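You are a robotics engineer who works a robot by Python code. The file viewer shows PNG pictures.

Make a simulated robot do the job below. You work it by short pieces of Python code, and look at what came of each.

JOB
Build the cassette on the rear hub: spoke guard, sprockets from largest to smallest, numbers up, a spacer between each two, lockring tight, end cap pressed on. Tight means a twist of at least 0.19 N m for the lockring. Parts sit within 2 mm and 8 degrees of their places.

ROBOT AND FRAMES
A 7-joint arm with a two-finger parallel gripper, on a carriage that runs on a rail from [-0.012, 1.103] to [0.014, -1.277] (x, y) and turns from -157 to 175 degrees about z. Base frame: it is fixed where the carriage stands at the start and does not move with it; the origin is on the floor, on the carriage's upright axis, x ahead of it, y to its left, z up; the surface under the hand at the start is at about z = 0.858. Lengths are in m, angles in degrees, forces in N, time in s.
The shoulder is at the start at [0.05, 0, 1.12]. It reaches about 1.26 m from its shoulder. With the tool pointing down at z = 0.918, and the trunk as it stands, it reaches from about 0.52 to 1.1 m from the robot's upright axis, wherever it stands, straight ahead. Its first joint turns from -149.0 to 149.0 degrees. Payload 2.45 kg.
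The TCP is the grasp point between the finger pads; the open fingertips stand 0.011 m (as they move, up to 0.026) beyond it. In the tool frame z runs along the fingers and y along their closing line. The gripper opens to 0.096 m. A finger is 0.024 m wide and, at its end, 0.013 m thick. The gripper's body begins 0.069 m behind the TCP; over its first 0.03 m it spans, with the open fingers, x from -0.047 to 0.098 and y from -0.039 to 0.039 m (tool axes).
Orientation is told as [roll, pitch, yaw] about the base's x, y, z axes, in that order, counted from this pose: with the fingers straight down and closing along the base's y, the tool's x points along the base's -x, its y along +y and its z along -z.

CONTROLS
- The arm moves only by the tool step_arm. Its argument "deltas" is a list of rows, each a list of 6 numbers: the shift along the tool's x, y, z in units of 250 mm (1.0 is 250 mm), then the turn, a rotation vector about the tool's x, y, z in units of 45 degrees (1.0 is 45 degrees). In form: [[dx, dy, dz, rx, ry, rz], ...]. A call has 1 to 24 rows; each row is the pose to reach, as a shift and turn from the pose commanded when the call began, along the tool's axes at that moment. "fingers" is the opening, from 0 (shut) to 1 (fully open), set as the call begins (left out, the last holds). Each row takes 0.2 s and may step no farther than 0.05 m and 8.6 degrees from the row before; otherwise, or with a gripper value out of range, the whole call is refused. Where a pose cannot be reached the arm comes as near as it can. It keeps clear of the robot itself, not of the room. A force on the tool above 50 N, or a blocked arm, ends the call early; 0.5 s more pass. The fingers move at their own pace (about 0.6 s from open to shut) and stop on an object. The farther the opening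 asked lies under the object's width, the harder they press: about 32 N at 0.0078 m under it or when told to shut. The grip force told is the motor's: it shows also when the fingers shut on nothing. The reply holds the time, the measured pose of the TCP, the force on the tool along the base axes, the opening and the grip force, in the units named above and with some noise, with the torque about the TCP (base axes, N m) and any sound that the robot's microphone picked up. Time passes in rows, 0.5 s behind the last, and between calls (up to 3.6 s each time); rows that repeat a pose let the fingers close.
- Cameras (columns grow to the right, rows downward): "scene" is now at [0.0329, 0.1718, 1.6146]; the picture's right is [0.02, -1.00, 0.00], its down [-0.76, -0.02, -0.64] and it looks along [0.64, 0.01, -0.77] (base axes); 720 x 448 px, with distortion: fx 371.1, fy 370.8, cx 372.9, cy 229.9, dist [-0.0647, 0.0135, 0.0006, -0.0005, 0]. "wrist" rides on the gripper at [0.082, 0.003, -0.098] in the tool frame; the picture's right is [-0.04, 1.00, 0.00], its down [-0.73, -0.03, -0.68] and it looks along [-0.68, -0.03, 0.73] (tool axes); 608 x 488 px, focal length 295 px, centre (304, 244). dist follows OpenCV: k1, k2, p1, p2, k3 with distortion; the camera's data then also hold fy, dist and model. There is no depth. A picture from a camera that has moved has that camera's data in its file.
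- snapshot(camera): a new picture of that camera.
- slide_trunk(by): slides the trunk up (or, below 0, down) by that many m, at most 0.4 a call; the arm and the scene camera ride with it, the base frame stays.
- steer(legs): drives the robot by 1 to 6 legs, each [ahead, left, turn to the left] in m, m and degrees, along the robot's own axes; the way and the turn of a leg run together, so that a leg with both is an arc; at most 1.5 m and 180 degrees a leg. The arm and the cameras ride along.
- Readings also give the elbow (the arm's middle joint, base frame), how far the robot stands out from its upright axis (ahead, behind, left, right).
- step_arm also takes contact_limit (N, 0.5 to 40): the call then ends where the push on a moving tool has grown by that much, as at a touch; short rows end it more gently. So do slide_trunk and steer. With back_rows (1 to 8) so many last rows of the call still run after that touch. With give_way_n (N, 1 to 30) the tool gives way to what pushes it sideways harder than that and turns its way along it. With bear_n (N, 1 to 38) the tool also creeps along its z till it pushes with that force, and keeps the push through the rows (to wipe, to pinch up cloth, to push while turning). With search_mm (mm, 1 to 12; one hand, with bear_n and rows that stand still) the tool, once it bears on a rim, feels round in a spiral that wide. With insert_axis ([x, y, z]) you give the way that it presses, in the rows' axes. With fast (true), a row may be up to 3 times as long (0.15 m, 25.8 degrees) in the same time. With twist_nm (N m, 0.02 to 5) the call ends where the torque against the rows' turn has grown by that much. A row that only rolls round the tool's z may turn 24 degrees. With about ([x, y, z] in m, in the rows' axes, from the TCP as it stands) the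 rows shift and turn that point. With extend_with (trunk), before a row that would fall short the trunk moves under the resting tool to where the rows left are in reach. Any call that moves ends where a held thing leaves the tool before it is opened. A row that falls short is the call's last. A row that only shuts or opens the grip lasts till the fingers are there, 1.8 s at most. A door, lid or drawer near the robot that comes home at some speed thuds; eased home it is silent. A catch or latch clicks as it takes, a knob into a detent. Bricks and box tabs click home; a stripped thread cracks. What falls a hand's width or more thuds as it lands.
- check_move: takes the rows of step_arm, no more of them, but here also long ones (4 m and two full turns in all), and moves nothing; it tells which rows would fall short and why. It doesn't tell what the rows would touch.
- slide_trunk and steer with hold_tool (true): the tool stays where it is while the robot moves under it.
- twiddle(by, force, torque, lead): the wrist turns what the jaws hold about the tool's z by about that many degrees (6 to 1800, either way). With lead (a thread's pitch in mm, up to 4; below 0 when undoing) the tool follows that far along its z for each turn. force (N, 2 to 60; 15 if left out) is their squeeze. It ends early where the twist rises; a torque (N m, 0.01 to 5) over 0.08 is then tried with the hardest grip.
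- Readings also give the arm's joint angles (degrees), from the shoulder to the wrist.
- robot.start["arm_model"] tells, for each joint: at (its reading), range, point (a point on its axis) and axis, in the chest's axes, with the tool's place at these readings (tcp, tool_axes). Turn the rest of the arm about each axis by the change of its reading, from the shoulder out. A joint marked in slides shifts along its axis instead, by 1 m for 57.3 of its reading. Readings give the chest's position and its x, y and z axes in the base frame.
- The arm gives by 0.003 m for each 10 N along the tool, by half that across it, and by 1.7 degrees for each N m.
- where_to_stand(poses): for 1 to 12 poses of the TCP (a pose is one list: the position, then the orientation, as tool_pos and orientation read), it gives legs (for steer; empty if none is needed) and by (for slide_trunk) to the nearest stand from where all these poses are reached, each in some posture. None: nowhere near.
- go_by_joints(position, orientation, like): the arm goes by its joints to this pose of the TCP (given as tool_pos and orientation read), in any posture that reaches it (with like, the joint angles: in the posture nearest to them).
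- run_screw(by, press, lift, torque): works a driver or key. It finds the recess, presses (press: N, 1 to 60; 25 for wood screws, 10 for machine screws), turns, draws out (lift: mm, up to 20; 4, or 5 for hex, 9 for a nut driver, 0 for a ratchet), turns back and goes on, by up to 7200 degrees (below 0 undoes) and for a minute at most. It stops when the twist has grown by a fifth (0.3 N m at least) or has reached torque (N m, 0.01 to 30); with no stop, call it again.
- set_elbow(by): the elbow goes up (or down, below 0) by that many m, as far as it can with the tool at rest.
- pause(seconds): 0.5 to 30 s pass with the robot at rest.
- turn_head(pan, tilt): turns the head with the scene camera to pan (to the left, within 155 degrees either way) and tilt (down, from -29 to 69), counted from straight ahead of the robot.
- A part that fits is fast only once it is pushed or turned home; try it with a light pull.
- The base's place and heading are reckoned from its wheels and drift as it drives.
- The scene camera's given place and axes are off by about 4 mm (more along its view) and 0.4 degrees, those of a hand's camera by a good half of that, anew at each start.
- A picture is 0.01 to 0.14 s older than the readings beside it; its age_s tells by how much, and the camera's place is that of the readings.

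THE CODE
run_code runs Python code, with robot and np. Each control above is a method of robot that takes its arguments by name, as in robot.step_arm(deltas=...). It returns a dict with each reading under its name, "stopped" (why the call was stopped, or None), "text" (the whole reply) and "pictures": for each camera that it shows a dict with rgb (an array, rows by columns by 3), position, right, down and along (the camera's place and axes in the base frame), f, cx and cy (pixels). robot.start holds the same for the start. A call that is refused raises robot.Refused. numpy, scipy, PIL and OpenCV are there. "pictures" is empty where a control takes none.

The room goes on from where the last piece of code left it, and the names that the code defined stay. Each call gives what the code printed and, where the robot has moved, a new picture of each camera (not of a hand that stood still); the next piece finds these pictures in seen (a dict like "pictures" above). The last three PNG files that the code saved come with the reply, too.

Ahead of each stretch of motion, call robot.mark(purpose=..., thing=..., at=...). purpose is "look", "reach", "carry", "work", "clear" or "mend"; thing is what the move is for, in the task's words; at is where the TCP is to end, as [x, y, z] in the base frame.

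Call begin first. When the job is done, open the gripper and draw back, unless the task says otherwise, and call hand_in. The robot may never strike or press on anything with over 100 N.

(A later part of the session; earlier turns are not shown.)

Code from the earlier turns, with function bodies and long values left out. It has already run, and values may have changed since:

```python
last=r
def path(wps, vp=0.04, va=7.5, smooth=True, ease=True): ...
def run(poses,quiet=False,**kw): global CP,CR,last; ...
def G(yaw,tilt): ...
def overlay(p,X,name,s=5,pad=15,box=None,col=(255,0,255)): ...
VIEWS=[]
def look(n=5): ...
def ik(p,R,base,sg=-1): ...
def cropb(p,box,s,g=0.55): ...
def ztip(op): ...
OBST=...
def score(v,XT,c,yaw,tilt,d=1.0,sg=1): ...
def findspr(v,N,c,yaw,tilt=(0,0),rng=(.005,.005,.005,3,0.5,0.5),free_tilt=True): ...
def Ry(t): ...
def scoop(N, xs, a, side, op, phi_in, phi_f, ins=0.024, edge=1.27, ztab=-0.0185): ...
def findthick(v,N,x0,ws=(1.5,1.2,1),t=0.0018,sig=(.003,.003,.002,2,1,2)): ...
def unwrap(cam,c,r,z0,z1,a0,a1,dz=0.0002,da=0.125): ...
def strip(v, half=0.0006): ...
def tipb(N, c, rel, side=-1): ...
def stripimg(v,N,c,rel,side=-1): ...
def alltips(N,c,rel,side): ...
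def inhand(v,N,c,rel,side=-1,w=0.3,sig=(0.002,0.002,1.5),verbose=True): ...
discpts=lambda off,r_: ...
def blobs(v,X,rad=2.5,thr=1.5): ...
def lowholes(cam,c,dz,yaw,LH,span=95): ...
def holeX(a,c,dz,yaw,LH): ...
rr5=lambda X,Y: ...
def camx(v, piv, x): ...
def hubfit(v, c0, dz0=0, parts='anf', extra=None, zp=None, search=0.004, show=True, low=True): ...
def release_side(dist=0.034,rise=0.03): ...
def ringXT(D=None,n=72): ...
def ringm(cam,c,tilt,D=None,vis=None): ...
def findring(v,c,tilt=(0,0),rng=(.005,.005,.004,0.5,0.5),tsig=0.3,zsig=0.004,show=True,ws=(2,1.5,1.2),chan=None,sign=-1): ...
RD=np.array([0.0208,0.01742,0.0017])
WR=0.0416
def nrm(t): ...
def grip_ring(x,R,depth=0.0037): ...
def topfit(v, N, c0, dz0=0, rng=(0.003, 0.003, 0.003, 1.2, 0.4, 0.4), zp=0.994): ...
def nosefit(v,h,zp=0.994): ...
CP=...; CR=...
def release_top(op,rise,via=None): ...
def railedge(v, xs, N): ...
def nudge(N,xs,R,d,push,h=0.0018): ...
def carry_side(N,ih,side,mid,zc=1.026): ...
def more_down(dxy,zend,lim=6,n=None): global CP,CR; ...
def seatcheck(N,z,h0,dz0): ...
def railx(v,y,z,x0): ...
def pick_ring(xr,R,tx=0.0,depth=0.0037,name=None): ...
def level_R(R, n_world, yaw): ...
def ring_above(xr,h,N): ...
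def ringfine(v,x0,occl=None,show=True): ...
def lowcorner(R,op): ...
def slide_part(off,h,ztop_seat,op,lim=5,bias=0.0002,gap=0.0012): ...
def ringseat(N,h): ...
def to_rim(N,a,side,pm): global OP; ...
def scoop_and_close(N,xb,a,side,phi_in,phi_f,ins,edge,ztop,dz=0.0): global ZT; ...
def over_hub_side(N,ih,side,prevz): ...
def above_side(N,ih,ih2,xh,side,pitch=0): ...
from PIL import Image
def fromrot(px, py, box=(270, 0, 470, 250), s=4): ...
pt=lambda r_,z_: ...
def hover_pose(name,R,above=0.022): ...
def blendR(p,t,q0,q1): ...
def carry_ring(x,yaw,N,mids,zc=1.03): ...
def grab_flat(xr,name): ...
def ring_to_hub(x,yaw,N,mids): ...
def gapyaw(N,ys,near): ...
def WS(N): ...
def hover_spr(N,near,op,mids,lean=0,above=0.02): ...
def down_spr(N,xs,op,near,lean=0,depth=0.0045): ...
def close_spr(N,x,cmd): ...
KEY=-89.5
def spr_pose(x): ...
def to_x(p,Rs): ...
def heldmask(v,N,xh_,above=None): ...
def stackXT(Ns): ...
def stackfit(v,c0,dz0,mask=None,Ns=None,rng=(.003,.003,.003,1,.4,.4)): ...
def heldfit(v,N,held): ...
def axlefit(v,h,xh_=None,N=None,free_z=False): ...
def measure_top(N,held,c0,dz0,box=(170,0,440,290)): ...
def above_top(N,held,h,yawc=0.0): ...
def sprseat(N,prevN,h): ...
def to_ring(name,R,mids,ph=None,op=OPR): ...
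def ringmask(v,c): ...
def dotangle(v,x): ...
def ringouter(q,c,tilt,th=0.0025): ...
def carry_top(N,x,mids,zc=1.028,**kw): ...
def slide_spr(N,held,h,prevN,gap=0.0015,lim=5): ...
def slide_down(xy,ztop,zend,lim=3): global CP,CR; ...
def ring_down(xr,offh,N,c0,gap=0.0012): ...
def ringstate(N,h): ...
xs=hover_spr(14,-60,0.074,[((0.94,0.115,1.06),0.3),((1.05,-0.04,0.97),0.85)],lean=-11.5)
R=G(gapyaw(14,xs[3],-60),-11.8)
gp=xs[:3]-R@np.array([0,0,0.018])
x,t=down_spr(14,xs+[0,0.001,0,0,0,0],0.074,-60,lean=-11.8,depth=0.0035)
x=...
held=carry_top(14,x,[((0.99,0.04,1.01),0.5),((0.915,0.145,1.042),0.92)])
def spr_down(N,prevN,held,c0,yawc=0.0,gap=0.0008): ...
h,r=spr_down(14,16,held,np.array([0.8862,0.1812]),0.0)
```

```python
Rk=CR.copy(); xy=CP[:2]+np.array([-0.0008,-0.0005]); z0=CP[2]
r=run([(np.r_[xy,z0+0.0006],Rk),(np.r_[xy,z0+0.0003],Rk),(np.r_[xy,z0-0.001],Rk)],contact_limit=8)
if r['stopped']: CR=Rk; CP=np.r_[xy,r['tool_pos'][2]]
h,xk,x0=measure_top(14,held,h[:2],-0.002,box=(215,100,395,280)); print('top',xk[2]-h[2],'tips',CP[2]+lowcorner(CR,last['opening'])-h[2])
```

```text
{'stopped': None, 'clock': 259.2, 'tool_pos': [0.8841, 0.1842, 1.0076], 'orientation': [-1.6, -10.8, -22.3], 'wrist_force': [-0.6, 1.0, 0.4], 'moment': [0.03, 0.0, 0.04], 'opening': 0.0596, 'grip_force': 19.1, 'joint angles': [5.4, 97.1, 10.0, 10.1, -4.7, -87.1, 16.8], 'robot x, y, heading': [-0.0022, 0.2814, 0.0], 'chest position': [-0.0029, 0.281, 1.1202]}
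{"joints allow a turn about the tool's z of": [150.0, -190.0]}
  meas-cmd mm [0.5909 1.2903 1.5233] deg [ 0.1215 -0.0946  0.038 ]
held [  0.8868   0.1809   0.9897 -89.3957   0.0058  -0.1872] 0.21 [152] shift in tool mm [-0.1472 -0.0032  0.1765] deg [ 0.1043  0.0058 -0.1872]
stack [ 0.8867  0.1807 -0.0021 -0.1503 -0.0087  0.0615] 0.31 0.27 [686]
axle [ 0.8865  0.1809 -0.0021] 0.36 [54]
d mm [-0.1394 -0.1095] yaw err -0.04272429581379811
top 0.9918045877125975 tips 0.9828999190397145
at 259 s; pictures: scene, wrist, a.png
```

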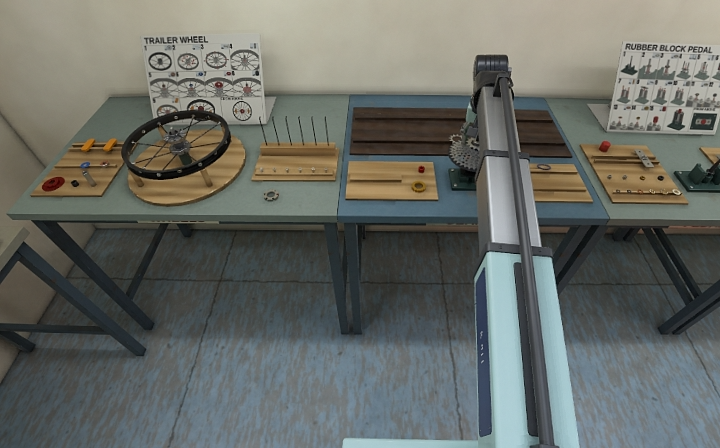

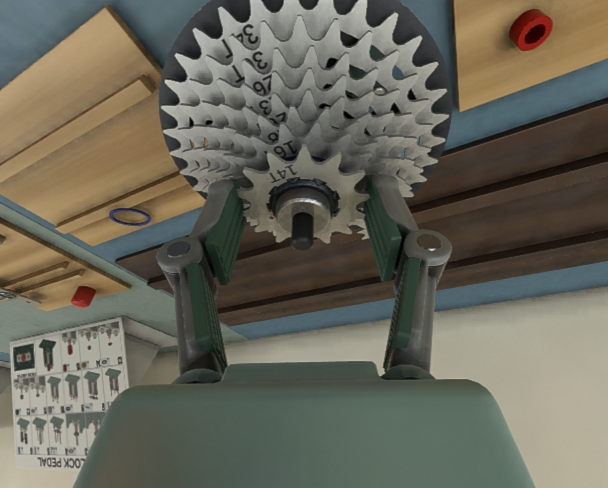

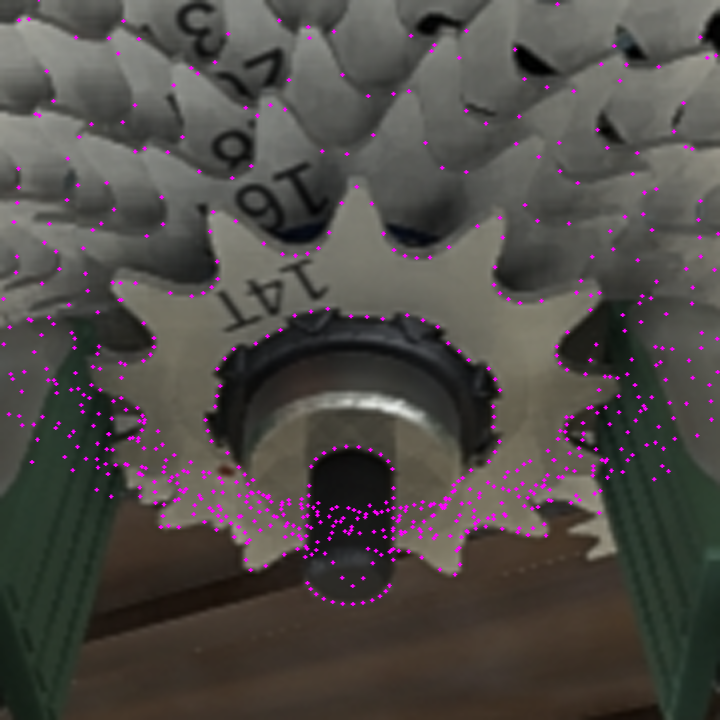

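```python
r=more_down(np.array([0,0.0]),CP[2]-0.0016,lim=5,n=1)
r=release_top(0.070,0.048); h=sprseat(14,16,h)
```

```text
{'stopped': None, 'clock': 259.7, 'tool_pos': [0.8843, 0.1831, 1.007], 'orientation': [-1.5, -11.0, -22.4], 'wrist_force': [-1.2, 1.4, 1.4], 'moment': [0.1, 0.01, -0.01], 'opening': 0.0596, 'grip_force': 19.0, 'joint angles': [5.5, 97.0, 10.0, 10.1, -4.6, -86.9, 16.8], 'robot x, y, heading': [-0.0022, 0.2814, 0.0], 'chest position': [-0.0031, 0.281, 1.1203]}
{"joints allow a turn about the tool's z of": [150.0, -190.0]}
  meas-cmd mm [0.7909 0.1903 2.5233] deg [ 0.1361 -0.317  -0.0429]
{'stopped': None, 'clock': 261.7, 'tool_pos': [0.8835, 0.1824, 1.0531], 'orientation': [-1.5, -11.0, -22.4], 'wrist_force': [0.0, -0.4, 0.2], 'moment': [0.01, -0.01, -0.01], 'opening': 0.0697, 'grip_force': 0.0, 'joint angles': [5.5, 100.1, 10.2, 10.3, -4.6, -90.1, 16.5], 'robot x, y, heading': [-0.0022, 0.2814, 0.0], 'chest position': [-0.0028, 0.2809, 1.1203]}
{"joints allow a turn about the tool's z of": [150.0, -180.0]}
  meas-cmd mm [-0.0091 -0.5097  0.6233] deg [ 0.1361 -0.317  -0.0429]
stack [ 0.8859  0.1811  0.0011 -0.0981  0.0725  0.0858] 0.39 0.26 [954]
14 [  0.8858   0.1812   0.9868 -89.5637   0.0167   0.169 ] score 0.5 res 0.17 [159]
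seat [  0.       0.       0.9857 -89.6495] expected 0.9856499999999999 off mm [-0.098   0.1194] tilt [0.1148 0.0965]
at 262 s; pictures: scene, wrist, a.png
```

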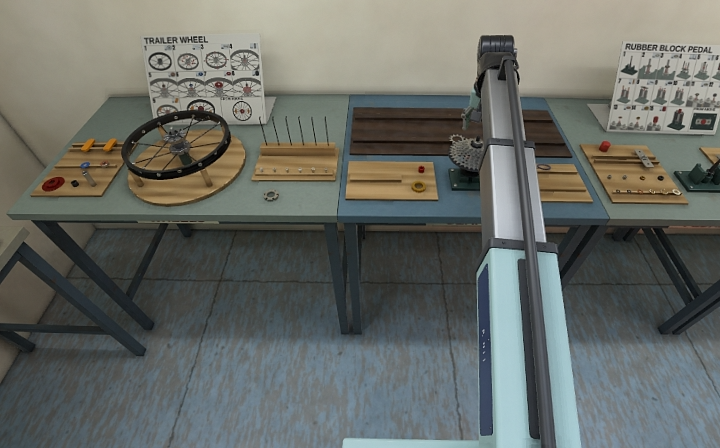

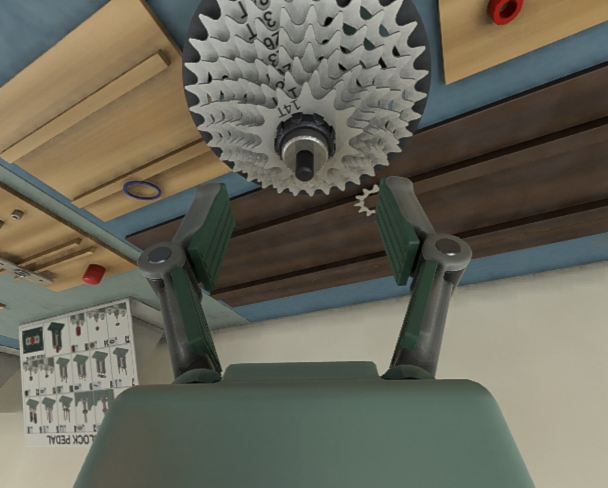

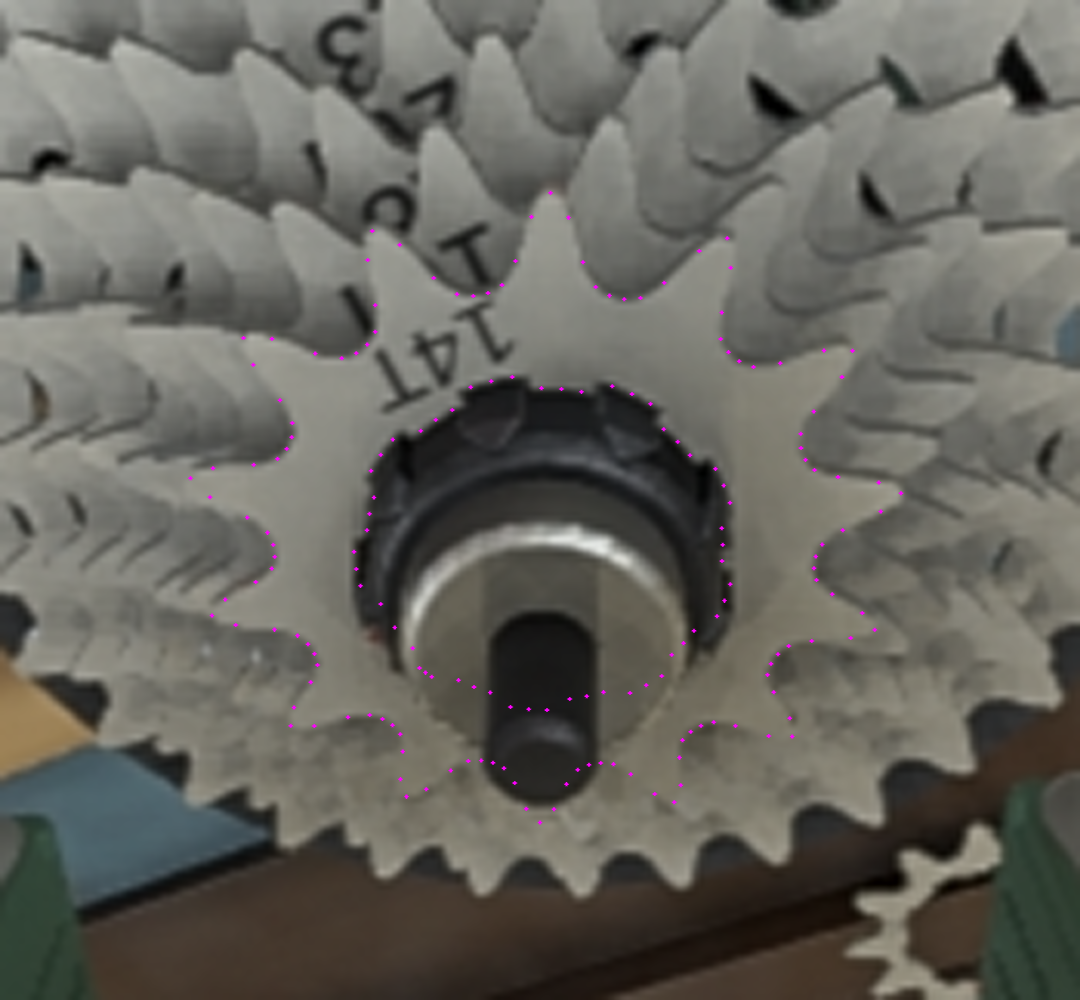

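```python
xr=to_ring('A3',G(0,13),[((0.895,0.12,1.062),0.15),((0.94,-0.04,0.98),0.85)])
if xr is not None:
    v=VIEWS[-1]; xf,t=ringfine(v,xr)
    for dy in (-0.03,0.03): print(railx(v,xr[1]+dy,xr[2]+0.003,xr[0]-0.016))
```

```text
10 [(('finger', 'axle'), np.float64(15.3), 1), (('finger', 'A3'), np.float64(16.4), 10), (('finger', 'railA'), np.float64(22.6), 10), (('finger', 'hub'), np.float64(27.9), 0.3), (('finger', 'boards'), np.float64(29.4), 10)]
{'stopped': None, 'clock': 264.2, 'tool_pos': [0.9459, -0.0675, 0.914], 'orientation': [0.2, 13.0, 0.0], 'wrist_force': [-0.5, -0.1, -0.5], 'moment': [-0.04, -0.02, 0.01], 'opening': 0.0534, 'grip_force': 0.1, 'joint angles': [20.2, 90.2, 15.7, 15.8, -4.4, -102.5, -20.6], 'robot x, y, heading': [-0.0022, 0.2814, 0.0], 'chest position': [-0.0029, 0.2809, 1.1203]}
{"joints allow a turn about the tool's z of": [190.0, -150.0]}
  meas-cmd mm [ 1.2945 -0.3388  1.7102] deg [ 0.1949 -0.     -0.045 ]
ring [ 0.9429 -0.068   0.8637 -0.4086 16.5716] 0.08 [144]
fine [ 0.9429 -0.068   0.8638 -0.2826 16.6351 -0.0001  0.0002] 0.07 [144] tool [-0.0093 -0.0009  0.0477]
[(0.9121, -0.6), (0.9135, -0.5), (0.916, -4.0), (0.9176, 5.8), (0.9269, -0.6), (0.9292, -5.1), (0.9305, 0.6), (0.9334, 0.5), (0.9375, 0.4)]
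[(0.9124, -0.4), (0.9152, -5.1), (0.9167, 5.9), (0.9283, -4.3), (0.9301, -0.4), (0.9391, 0.3)]
at 264 s; pictures: scene, wrist, a.png
```

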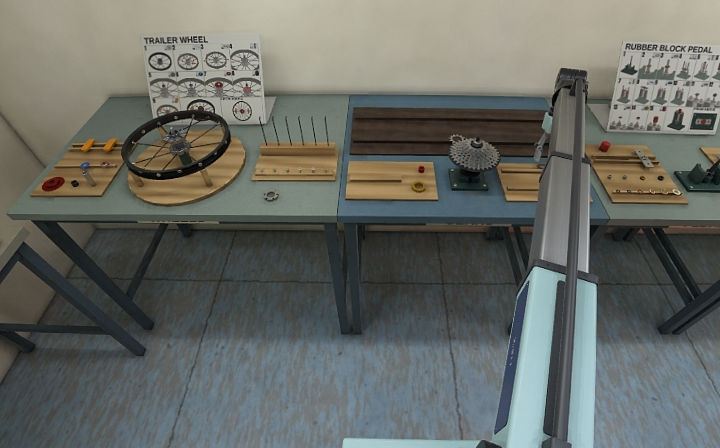

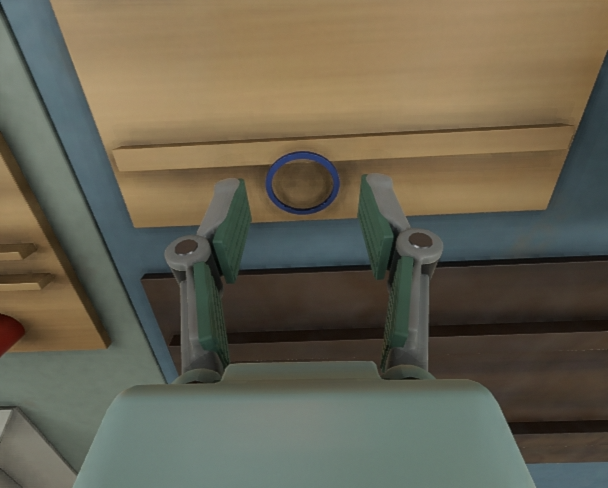

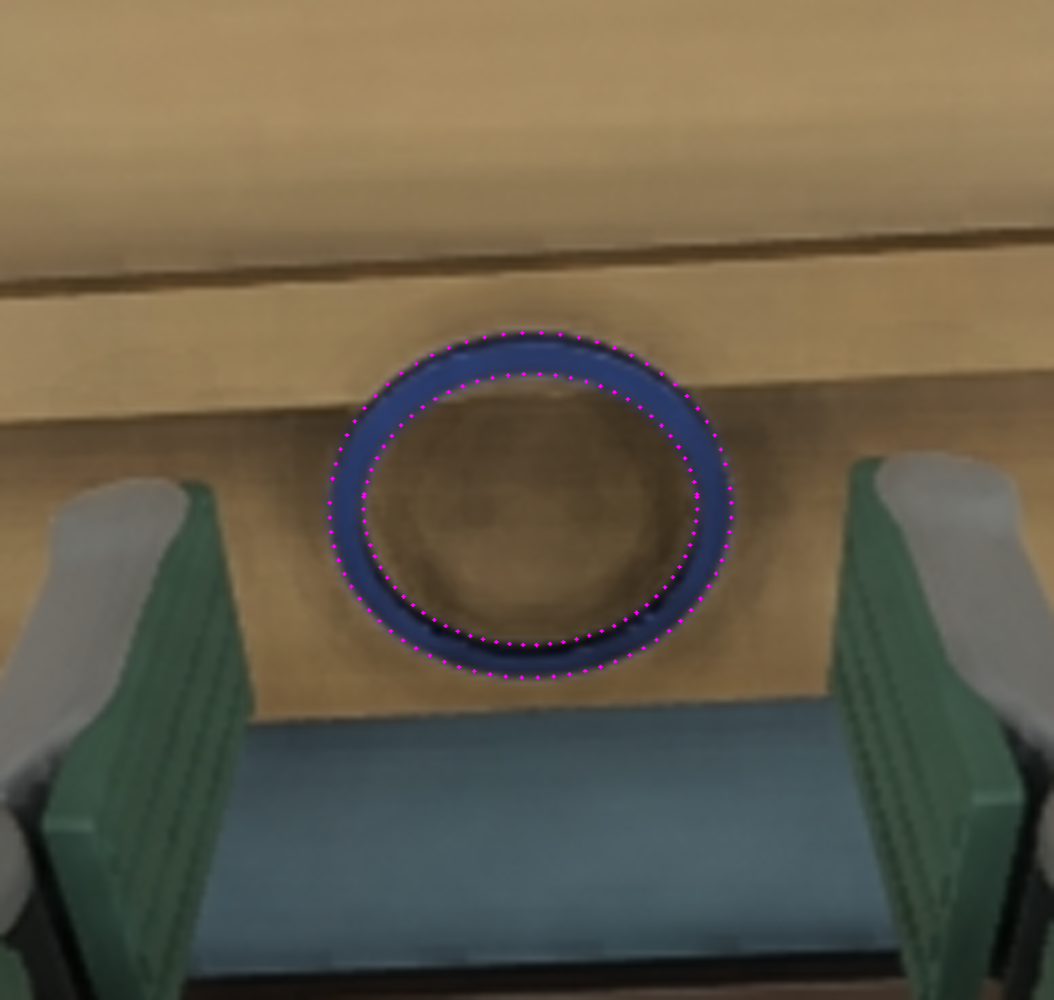

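```python
R=G(0,12); OBST.pop('A3',None); gp=xr[:3]-nrm(xr[3:])*RD[2]/2-R@np.array([0.0015,0,ztip(WR)-0.0019])
robot.mark(purpose='reach',thing='spacer',at=list(map(float,gp)))
r=run(path([(gp+[0.0005,0,0.012],R),(gp,R)],0.007),contact_limit=4)
v=look(); x=findring(v,xr[:3],xr[3:],rng=(.003,.003,.003,1,1),tsig=2); t=CR.T@(x[:3]-nrm(x[3:])*RD[2]/2-CP); print('mid in tool',t,'depth',ztip(WR)-t[2])
overlay(v,ringm(v,x[:3],x[3:])[0],'a.png',None,pad=40)
```

```text
{'stopped': None, 'clock': 265.9, 'tool_pos': [0.9494, -0.0677, 0.8853], 'orientation': [0.2, 11.8, 0.0], 'wrist_force': [-0.2, 0.6, 0.3], 'moment': [0.02, -0.01, 0.04], 'opening': 0.0534, 'grip_force': 0.0, 'joint angles': [20.2, 88.7, 15.8, 15.8, -4.0, -99.9, -20.5], 'robot x, y, heading': [-0.0022, 0.2814, 0.0], 'chest position': [-0.0028, 0.2808, 1.1203]}
{"joints allow a turn about the tool's z of": [190.0, -150.0]}
  meas-cmd mm [0.5002 0.3213 0.23  ] deg [ 0.1957 -0.2    -0.0412]
ring [ 0.9426 -0.0676  0.8648 -0.5007 17.1349] 0.11 [144]
mid in tool [0.002  0.0004 0.022 ] depth 0.002894202066498767
at 266 s; pictures: scene, wrist, a.png
```

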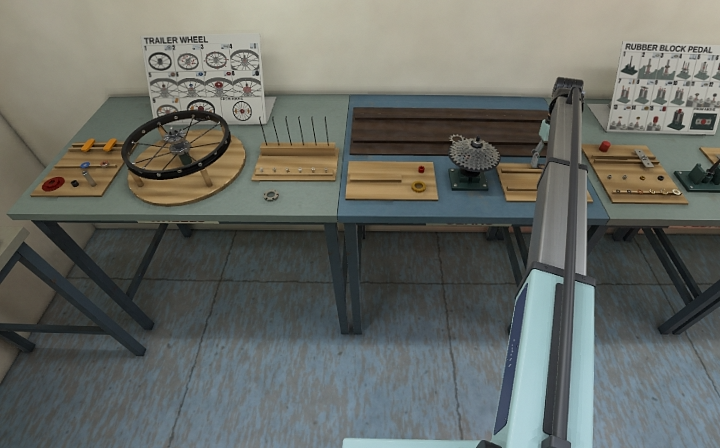

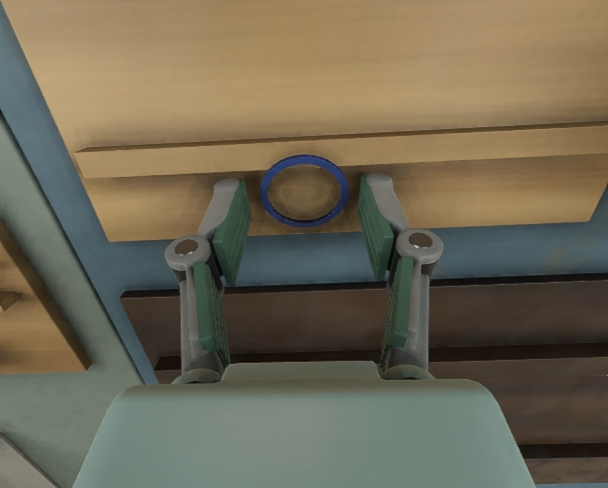

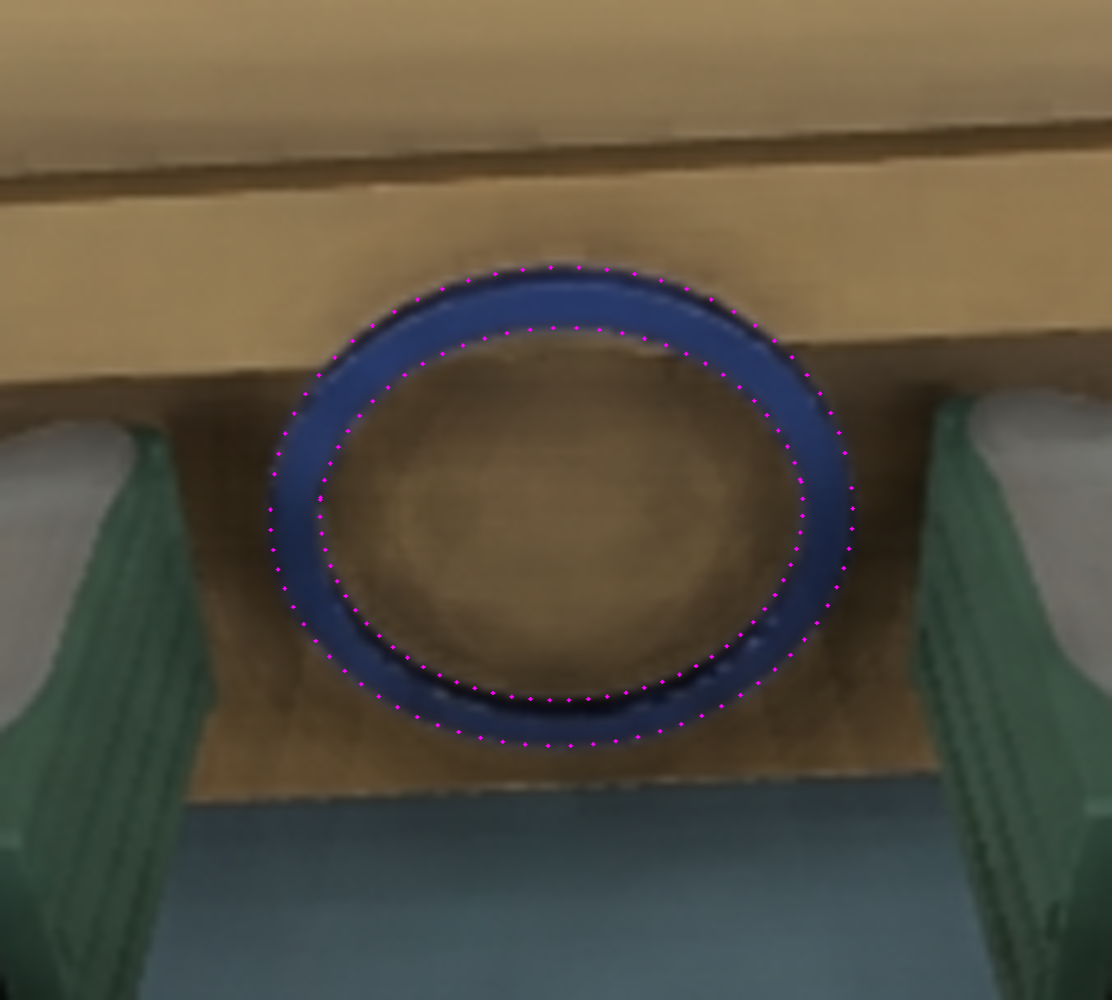

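```python
r=run([(CP,CR)],fingers=(WR-0.005)/0.096)
v=look(); x=findring(v,x[:3],x[3:],rng=(.002,.002,.002,3,3),tsig=5); print('tool',CR.T@(x[:3]-CP))
overlay(v,ringm(v,x[:3],x[3:])[0],'a.png',None,pad=40)
```

```text
{'stopped': None, 'clock': 266.4, 'tool_pos': [0.9494, -0.0676, 0.8854], 'orientation': [0.2, 11.8, 0.0], 'wrist_force': [-0.3, 0.5, -0.3], 'moment': [-0.01, -0.02, 0.01], 'opening': 0.0408, 'grip_force': 10.3, 'joint angles': [20.2, 88.7, 15.8, 15.8, -4.0, -99.9, -20.5], 'robot x, y, heading': [-0.0022, 0.2814, 0.0], 'chest position': [-0.0028, 0.2809, 1.1203]}
{'mean force': [-0.04, 0.13, 0.22], "joints allow a turn about the tool's z of": [190.0, -150.0]}
  meas-cmd mm [0.5002 0.4213 0.33  ] deg [ 0.1957 -0.2    -0.0412]
ring [ 0.9424 -0.0681  0.8661 -2.636  18.0691] 0.1 [122]
tool [ 0.0024 -0.0001  0.0199]
at 266 s; pictures: scene, wrist, a.png
```

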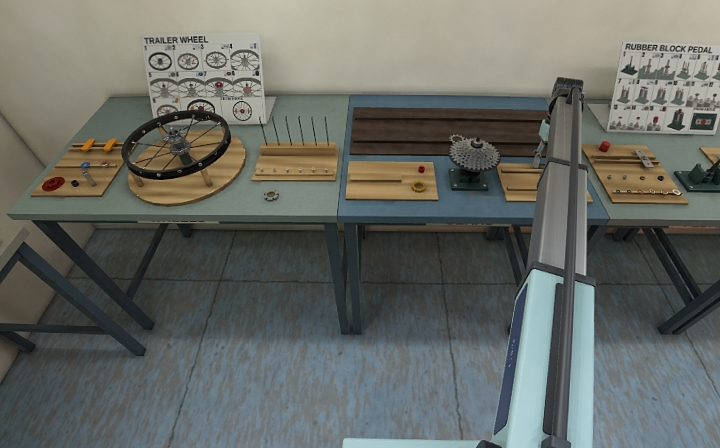

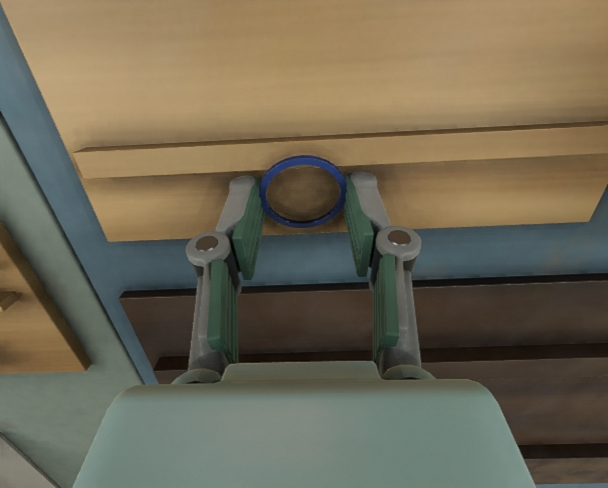

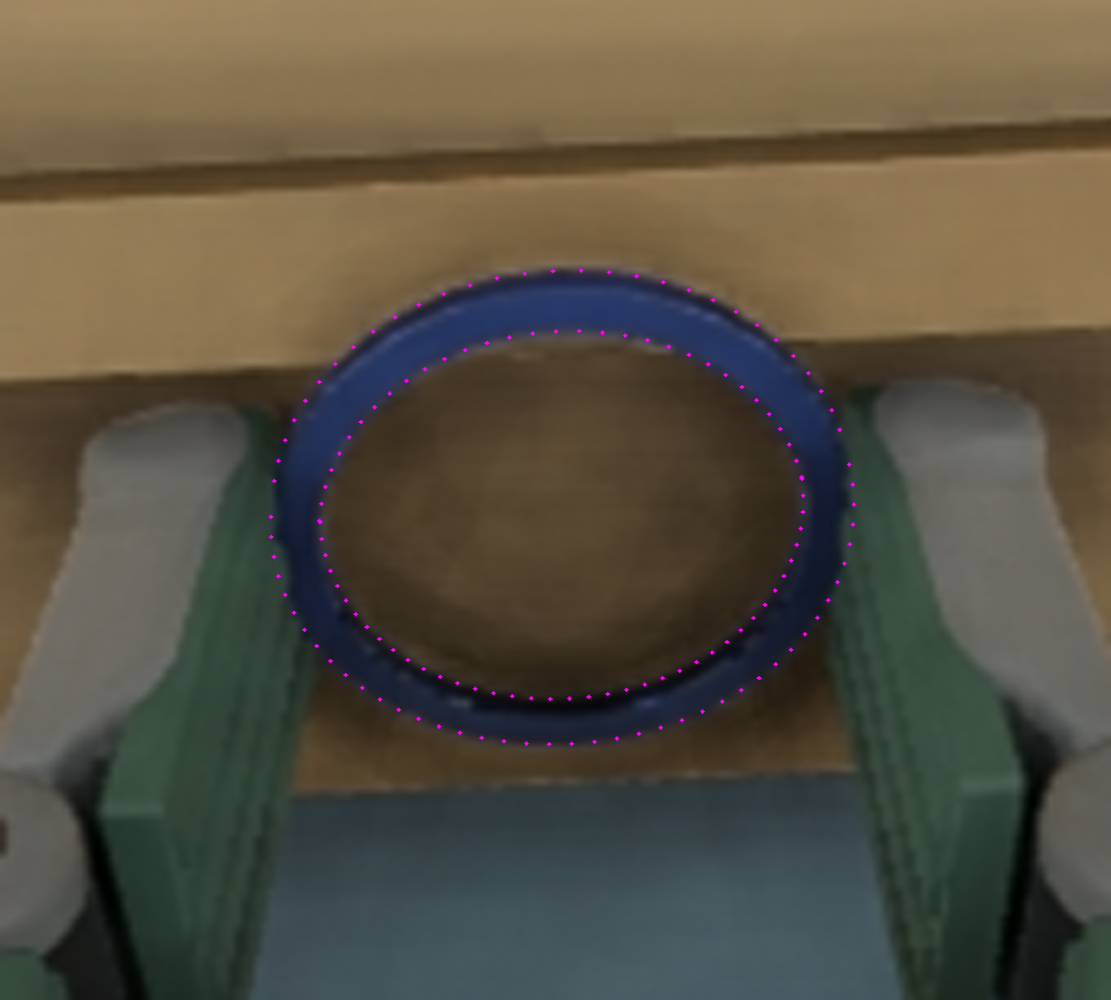

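```python
off0=CR.T@(x[:3]-CP)
out=ring_to_hub(x,-35,14,[((0.92,0.04,1.015),0.6),((0.894,0.14,1.044),0.95)])
```

```text
10 [(('finger', 'axle'), np.float64(15.5), 7.3), (('finger', 'hub'), np.float64(23.9), 8), (('finger', 's14'), np.float64(36.9), 8), (('finger', 's16'), np.float64(41.6), 8)]
{'stopped': None, 'clock': 269.0, 'tool_pos': [0.8879, 0.1807, 1.0513], 'orientation': [2.8, -6.4, -35.0], 'wrist_force': [0.2, -0.5, 0.2], 'moment': [0.0, 0.01, 0.01], 'opening': 0.0408, 'grip_force': 12.2, 'joint angles': [6.6, 100.1, 10.7, 10.7, -0.5, -93.2, 28.2], 'robot x, y, heading': [-0.0022, 0.2813, 0.0], 'chest position': [-0.0028, 0.2808, 1.1203]}
{"joints allow a turn about the tool's z of": [140.0, -200.0]}
  meas-cmd mm [ 2.1568 -0.2902  1.2643] deg [-0.0296 -0.3759  0.1593]
ring [ 0.886   0.1818  1.0299 -0.3917  0.2782] 0.13 [117]
fine [ 0.8861  0.1818  1.0303 -0.2939 -0.1179 -0.0001  0.0007] 0.12 [122] tool [ 0.0023 -0.      0.02  ]
14 [  0.8854   0.1814   0.9848 -89.7147   0.0953   0.2806] score 0.45 res 0.17 [155]
hub [ 0.8854  0.1814 -0.001   0.0953  0.2806 -0.0652]
at 269 s; pictures: scene, wrist, a.png
```

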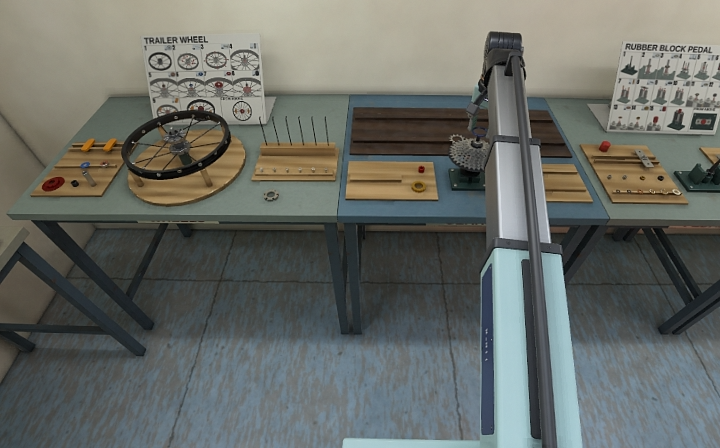

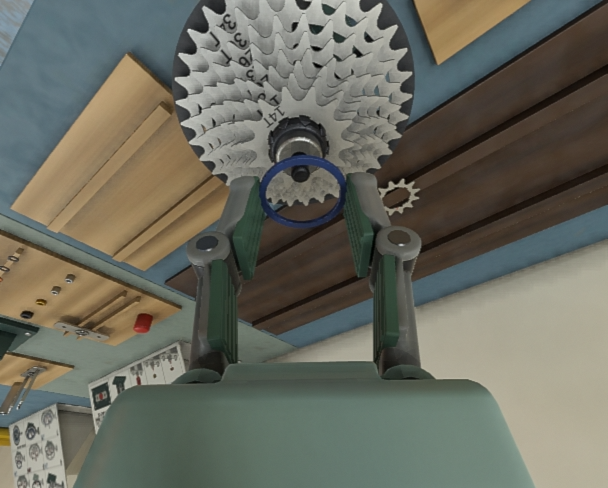

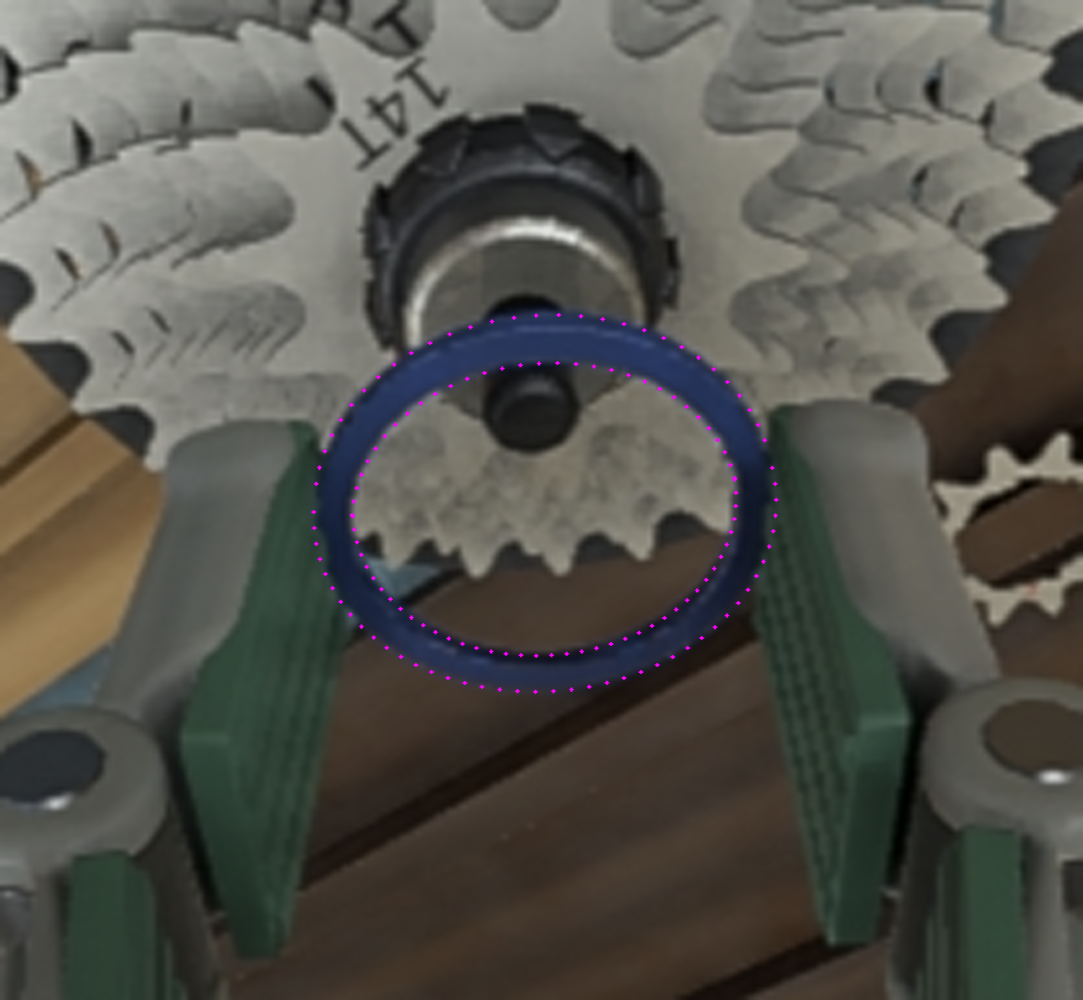

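```python
xr,h,offh=out; offh=(offh+off0)/2
h,r=ring_down(xr,offh,14,np.array([0.8857,0.1813]),gap=0.0002)
```

```text
{'stopped': None, 'clock': 270.2, 'tool_pos': [0.8866, 0.1813, 1.0173], 'orientation': [2.8, -6.4, -35.0], 'wrist_force': [-0.6, 0.5, -0.3], 'moment': [-0.02, 0.01, -0.01], 'opening': 0.0408, 'grip_force': 11.8, 'joint angles': [6.7, 97.8, 10.5, 10.6, -0.5, -91.0, 28.1], 'robot x, y, heading': [-0.0022, 0.2814, 0.0], 'chest position': [-0.0029, 0.2809, 1.1203]}
{"joints allow a turn about the tool's z of": [140.0, -200.0]}
  meas-cmd mm [1.2021 0.8106 0.4092] deg [-0.0296 -0.3759  0.1593]
stack [ 0.8856  0.1813 -0.0016 -0.0166 -0.0132  0.0109] 0.35 0.28 [875]
axle [ 0.8858  0.1814 -0.0016] 0.2 [54]
d mm [0.0115 0.05  ]
{'stopped': None, 'clock': 271.2, 'tool_pos': [0.8869, 0.1804, 1.0143], 'orientation': [2.7, -6.3, -35.0], 'wrist_force': [-1.2, -0.7, 0.9], 'moment': [0.0, 0.02, 0.02], 'opening': 0.0408, 'grip_force': 12.7, 'joint angles': [6.6, 97.6, 10.5, 10.6, -0.6, -90.9, 28.2], 'robot x, y, heading': [-0.0022, 0.2813, 0.0], 'chest position': [-0.0031, 0.2808, 1.1203]}
{"joints allow a turn about the tool's z of": [140.0, -200.0]}
  meas-cmd mm [ 1.4906 -0.1394  1.3952] deg [-0.0535 -0.2369  0.1484]
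[0.8854 0.1805 1.0129] 1.0129047645309104
stack [ 0.8851  0.1808 -0.0021  0.0092 -0.0434 -0.0292] 0.35 0.29 [877]
ring top 0.9950675050204939 tips 0.9876772945916223 off mm [0.5971 0.5908]
at 271 s; pictures: scene, wrist, a.png, b.png
```

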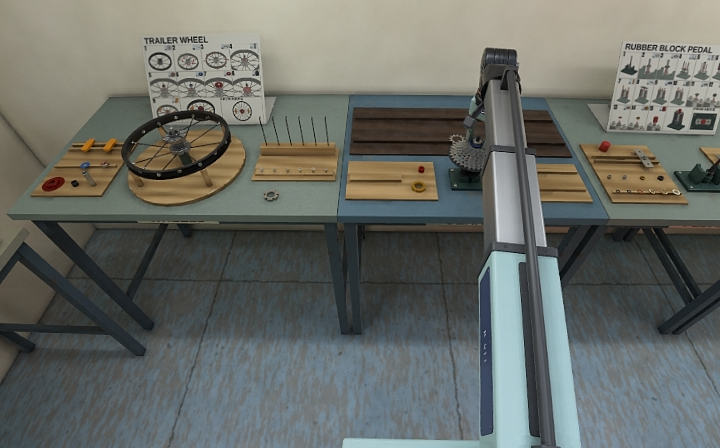

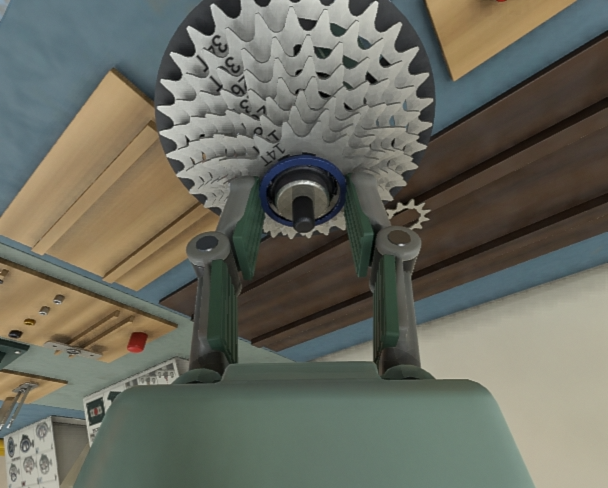

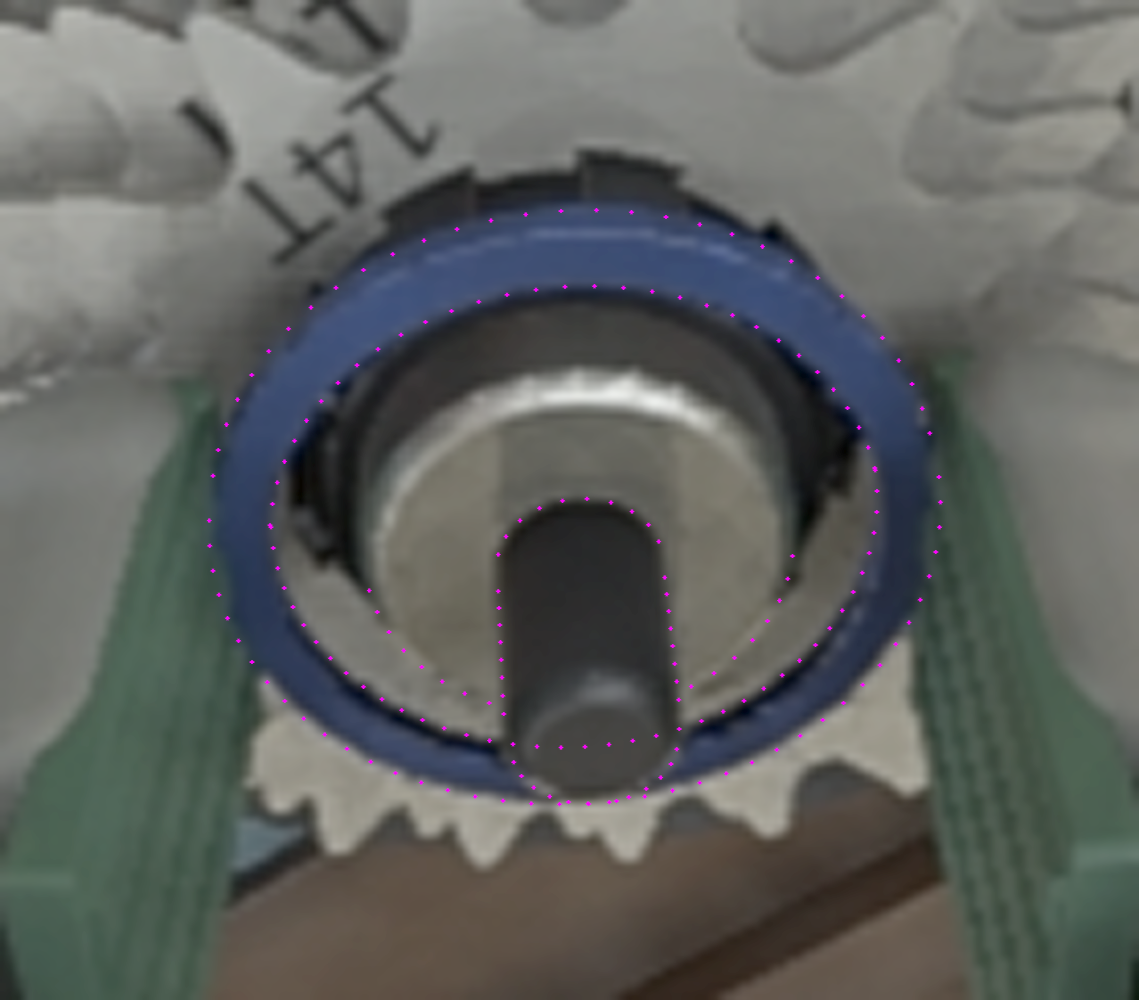

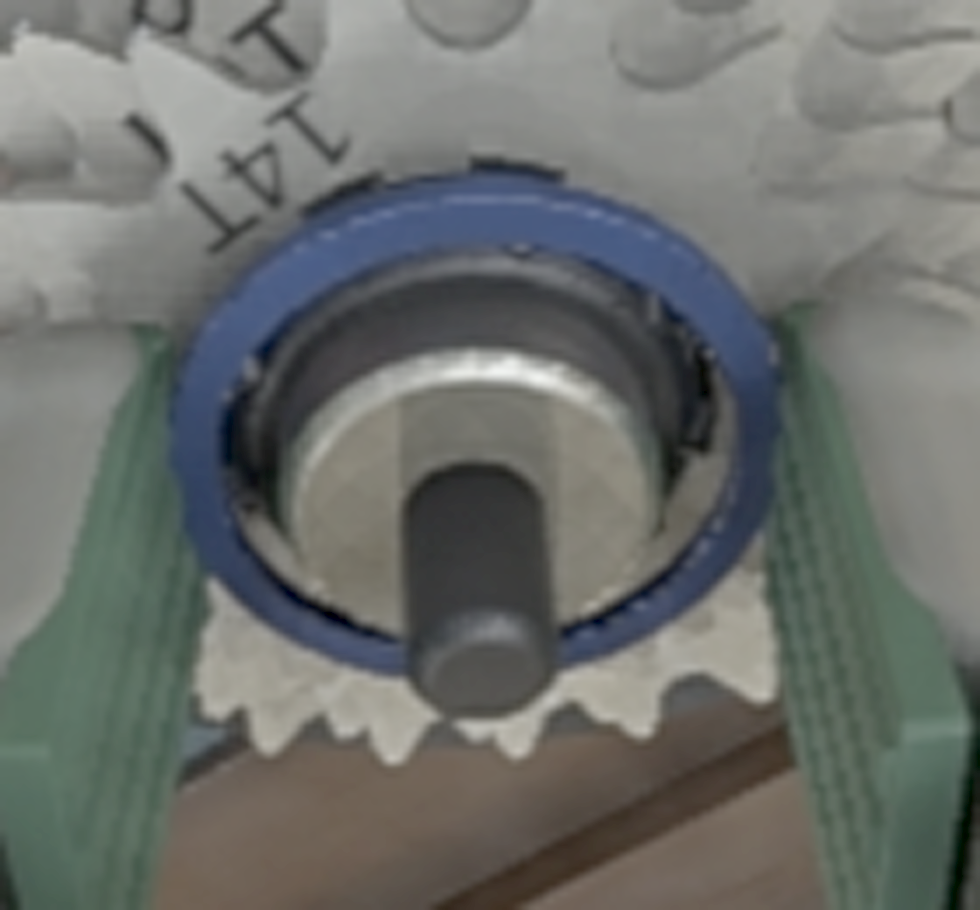

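```python
r=more_down(np.array([-0.0005,-0.0005]),CP[2]-0.0022,lim=5,n=2)
v=look(); h=stackfit(v,h[:2],-0.001,ringmask(v,CP+CR@offh)); ha=axlefit(v,h); print('ring top',(CP+CR@offh)[2]-h[2],'tips',CP[2]+lowcorner(CR,WR)-h[2],'off mm',((CP+CR@offh)[:2]-ha[:2])*1000)
Image.fromarray(cropb(v,(235,130,375,260),7,0.6)).save('b.png')
```

```text
{'stopped': None, 'clock': 271.8, 'tool_pos': [0.8865, 0.1815, 1.0129], 'orientation': [2.7, -6.3, -35.0], 'wrist_force': [-1.3, -0.5, 3.8], 'moment': [0.02, 0.08, 0.0], 'opening': 0.0408, 'grip_force': 12.5, 'joint angles': [6.6, 97.5, 10.5, 10.6, -0.6, -90.8, 28.2], 'robot x, y, heading': [-0.0022, 0.2814, 0.0], 'chest position': [-0.0032, 0.2809, 1.1203]}
{"joints allow a turn about the tool's z of": [140.0, -200.0]}
  meas-cmd mm [1.5906 1.4606 2.1952] deg [-0.0535 -0.2369  0.1484]
stack [ 0.8852  0.1802 -0.0029  0.0161 -0.2329 -0.0215] 0.35 0.31 [872]
axle [ 0.8854  0.1803 -0.0029] 0.17 [54]
ring top 0.993735159368518 tips 0.9863449489396464 off mm [-0.1717  0.5513]
at 272 s; pictures: scene, wrist, b.png
```

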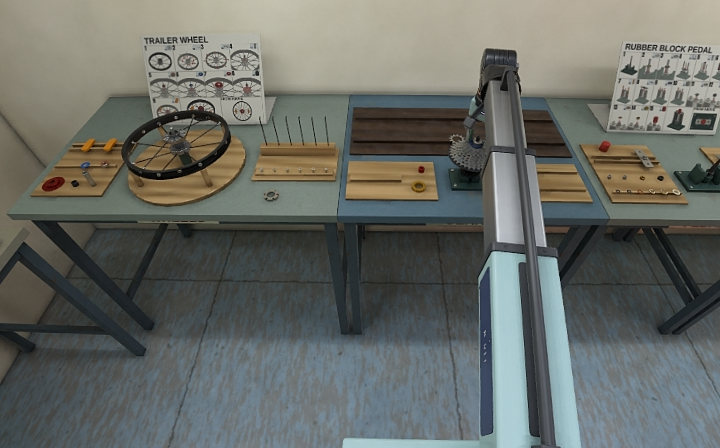

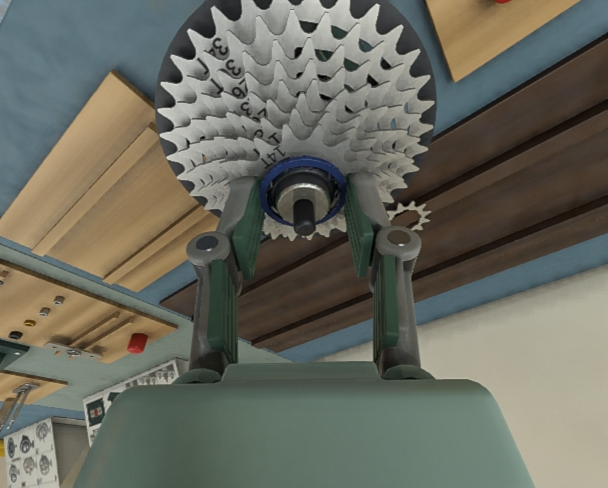

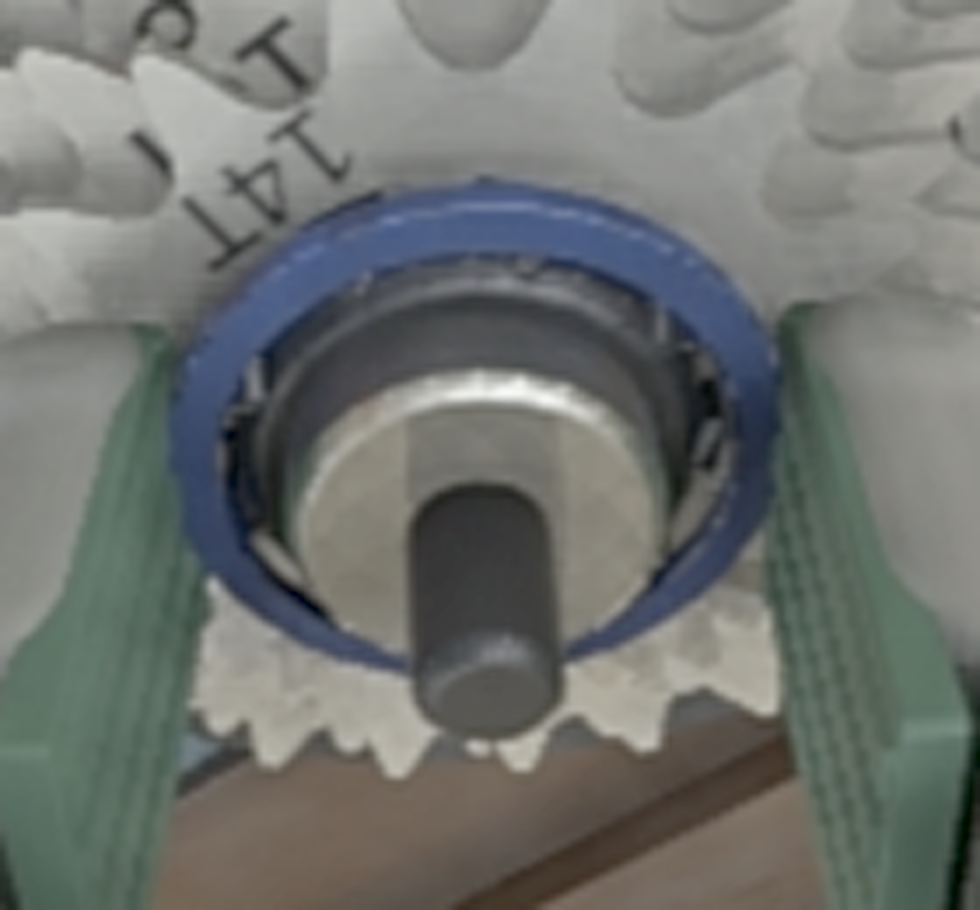

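```python
r=release_top(0.052,0.044); h,xx=ringstate(14,h)
```

```text
{'stopped': None, 'clock': 273.9, 'tool_pos': [0.8859, 0.181, 1.0548], 'orientation': [2.7, -6.3, -35.0], 'wrist_force': [-0.8, 0.7, 0.2], 'moment': [0.01, -0.02, 0.03], 'opening': 0.052, 'grip_force': 0.2, 'joint angles': [6.7, 100.4, 10.7, 10.7, -0.6, -93.6, 28.1], 'robot x, y, heading': [-0.0022, 0.2814, 0.0], 'chest position': [-0.0028, 0.2809, 1.1203]}
{"joints allow a turn about the tool's z of": [140.0, -200.0]}
  meas-cmd mm [0.9906 0.9606 0.0952] deg [-0.0535 -0.2369  0.1484]
stack [ 0.8864  0.1811  0.     -0.0631  0.0719 -0.051 ] 0.42 0.27 [1278]
axle [0.8864 0.1812 0.    ] 0.19 [54]
ring top above sprocket mm 1.6266248622605062 tilt [0.066 0.096] high side 145.49060274024876 0.05910401862427487 [75]
at 274 s; pictures: scene, wrist, a.png
```

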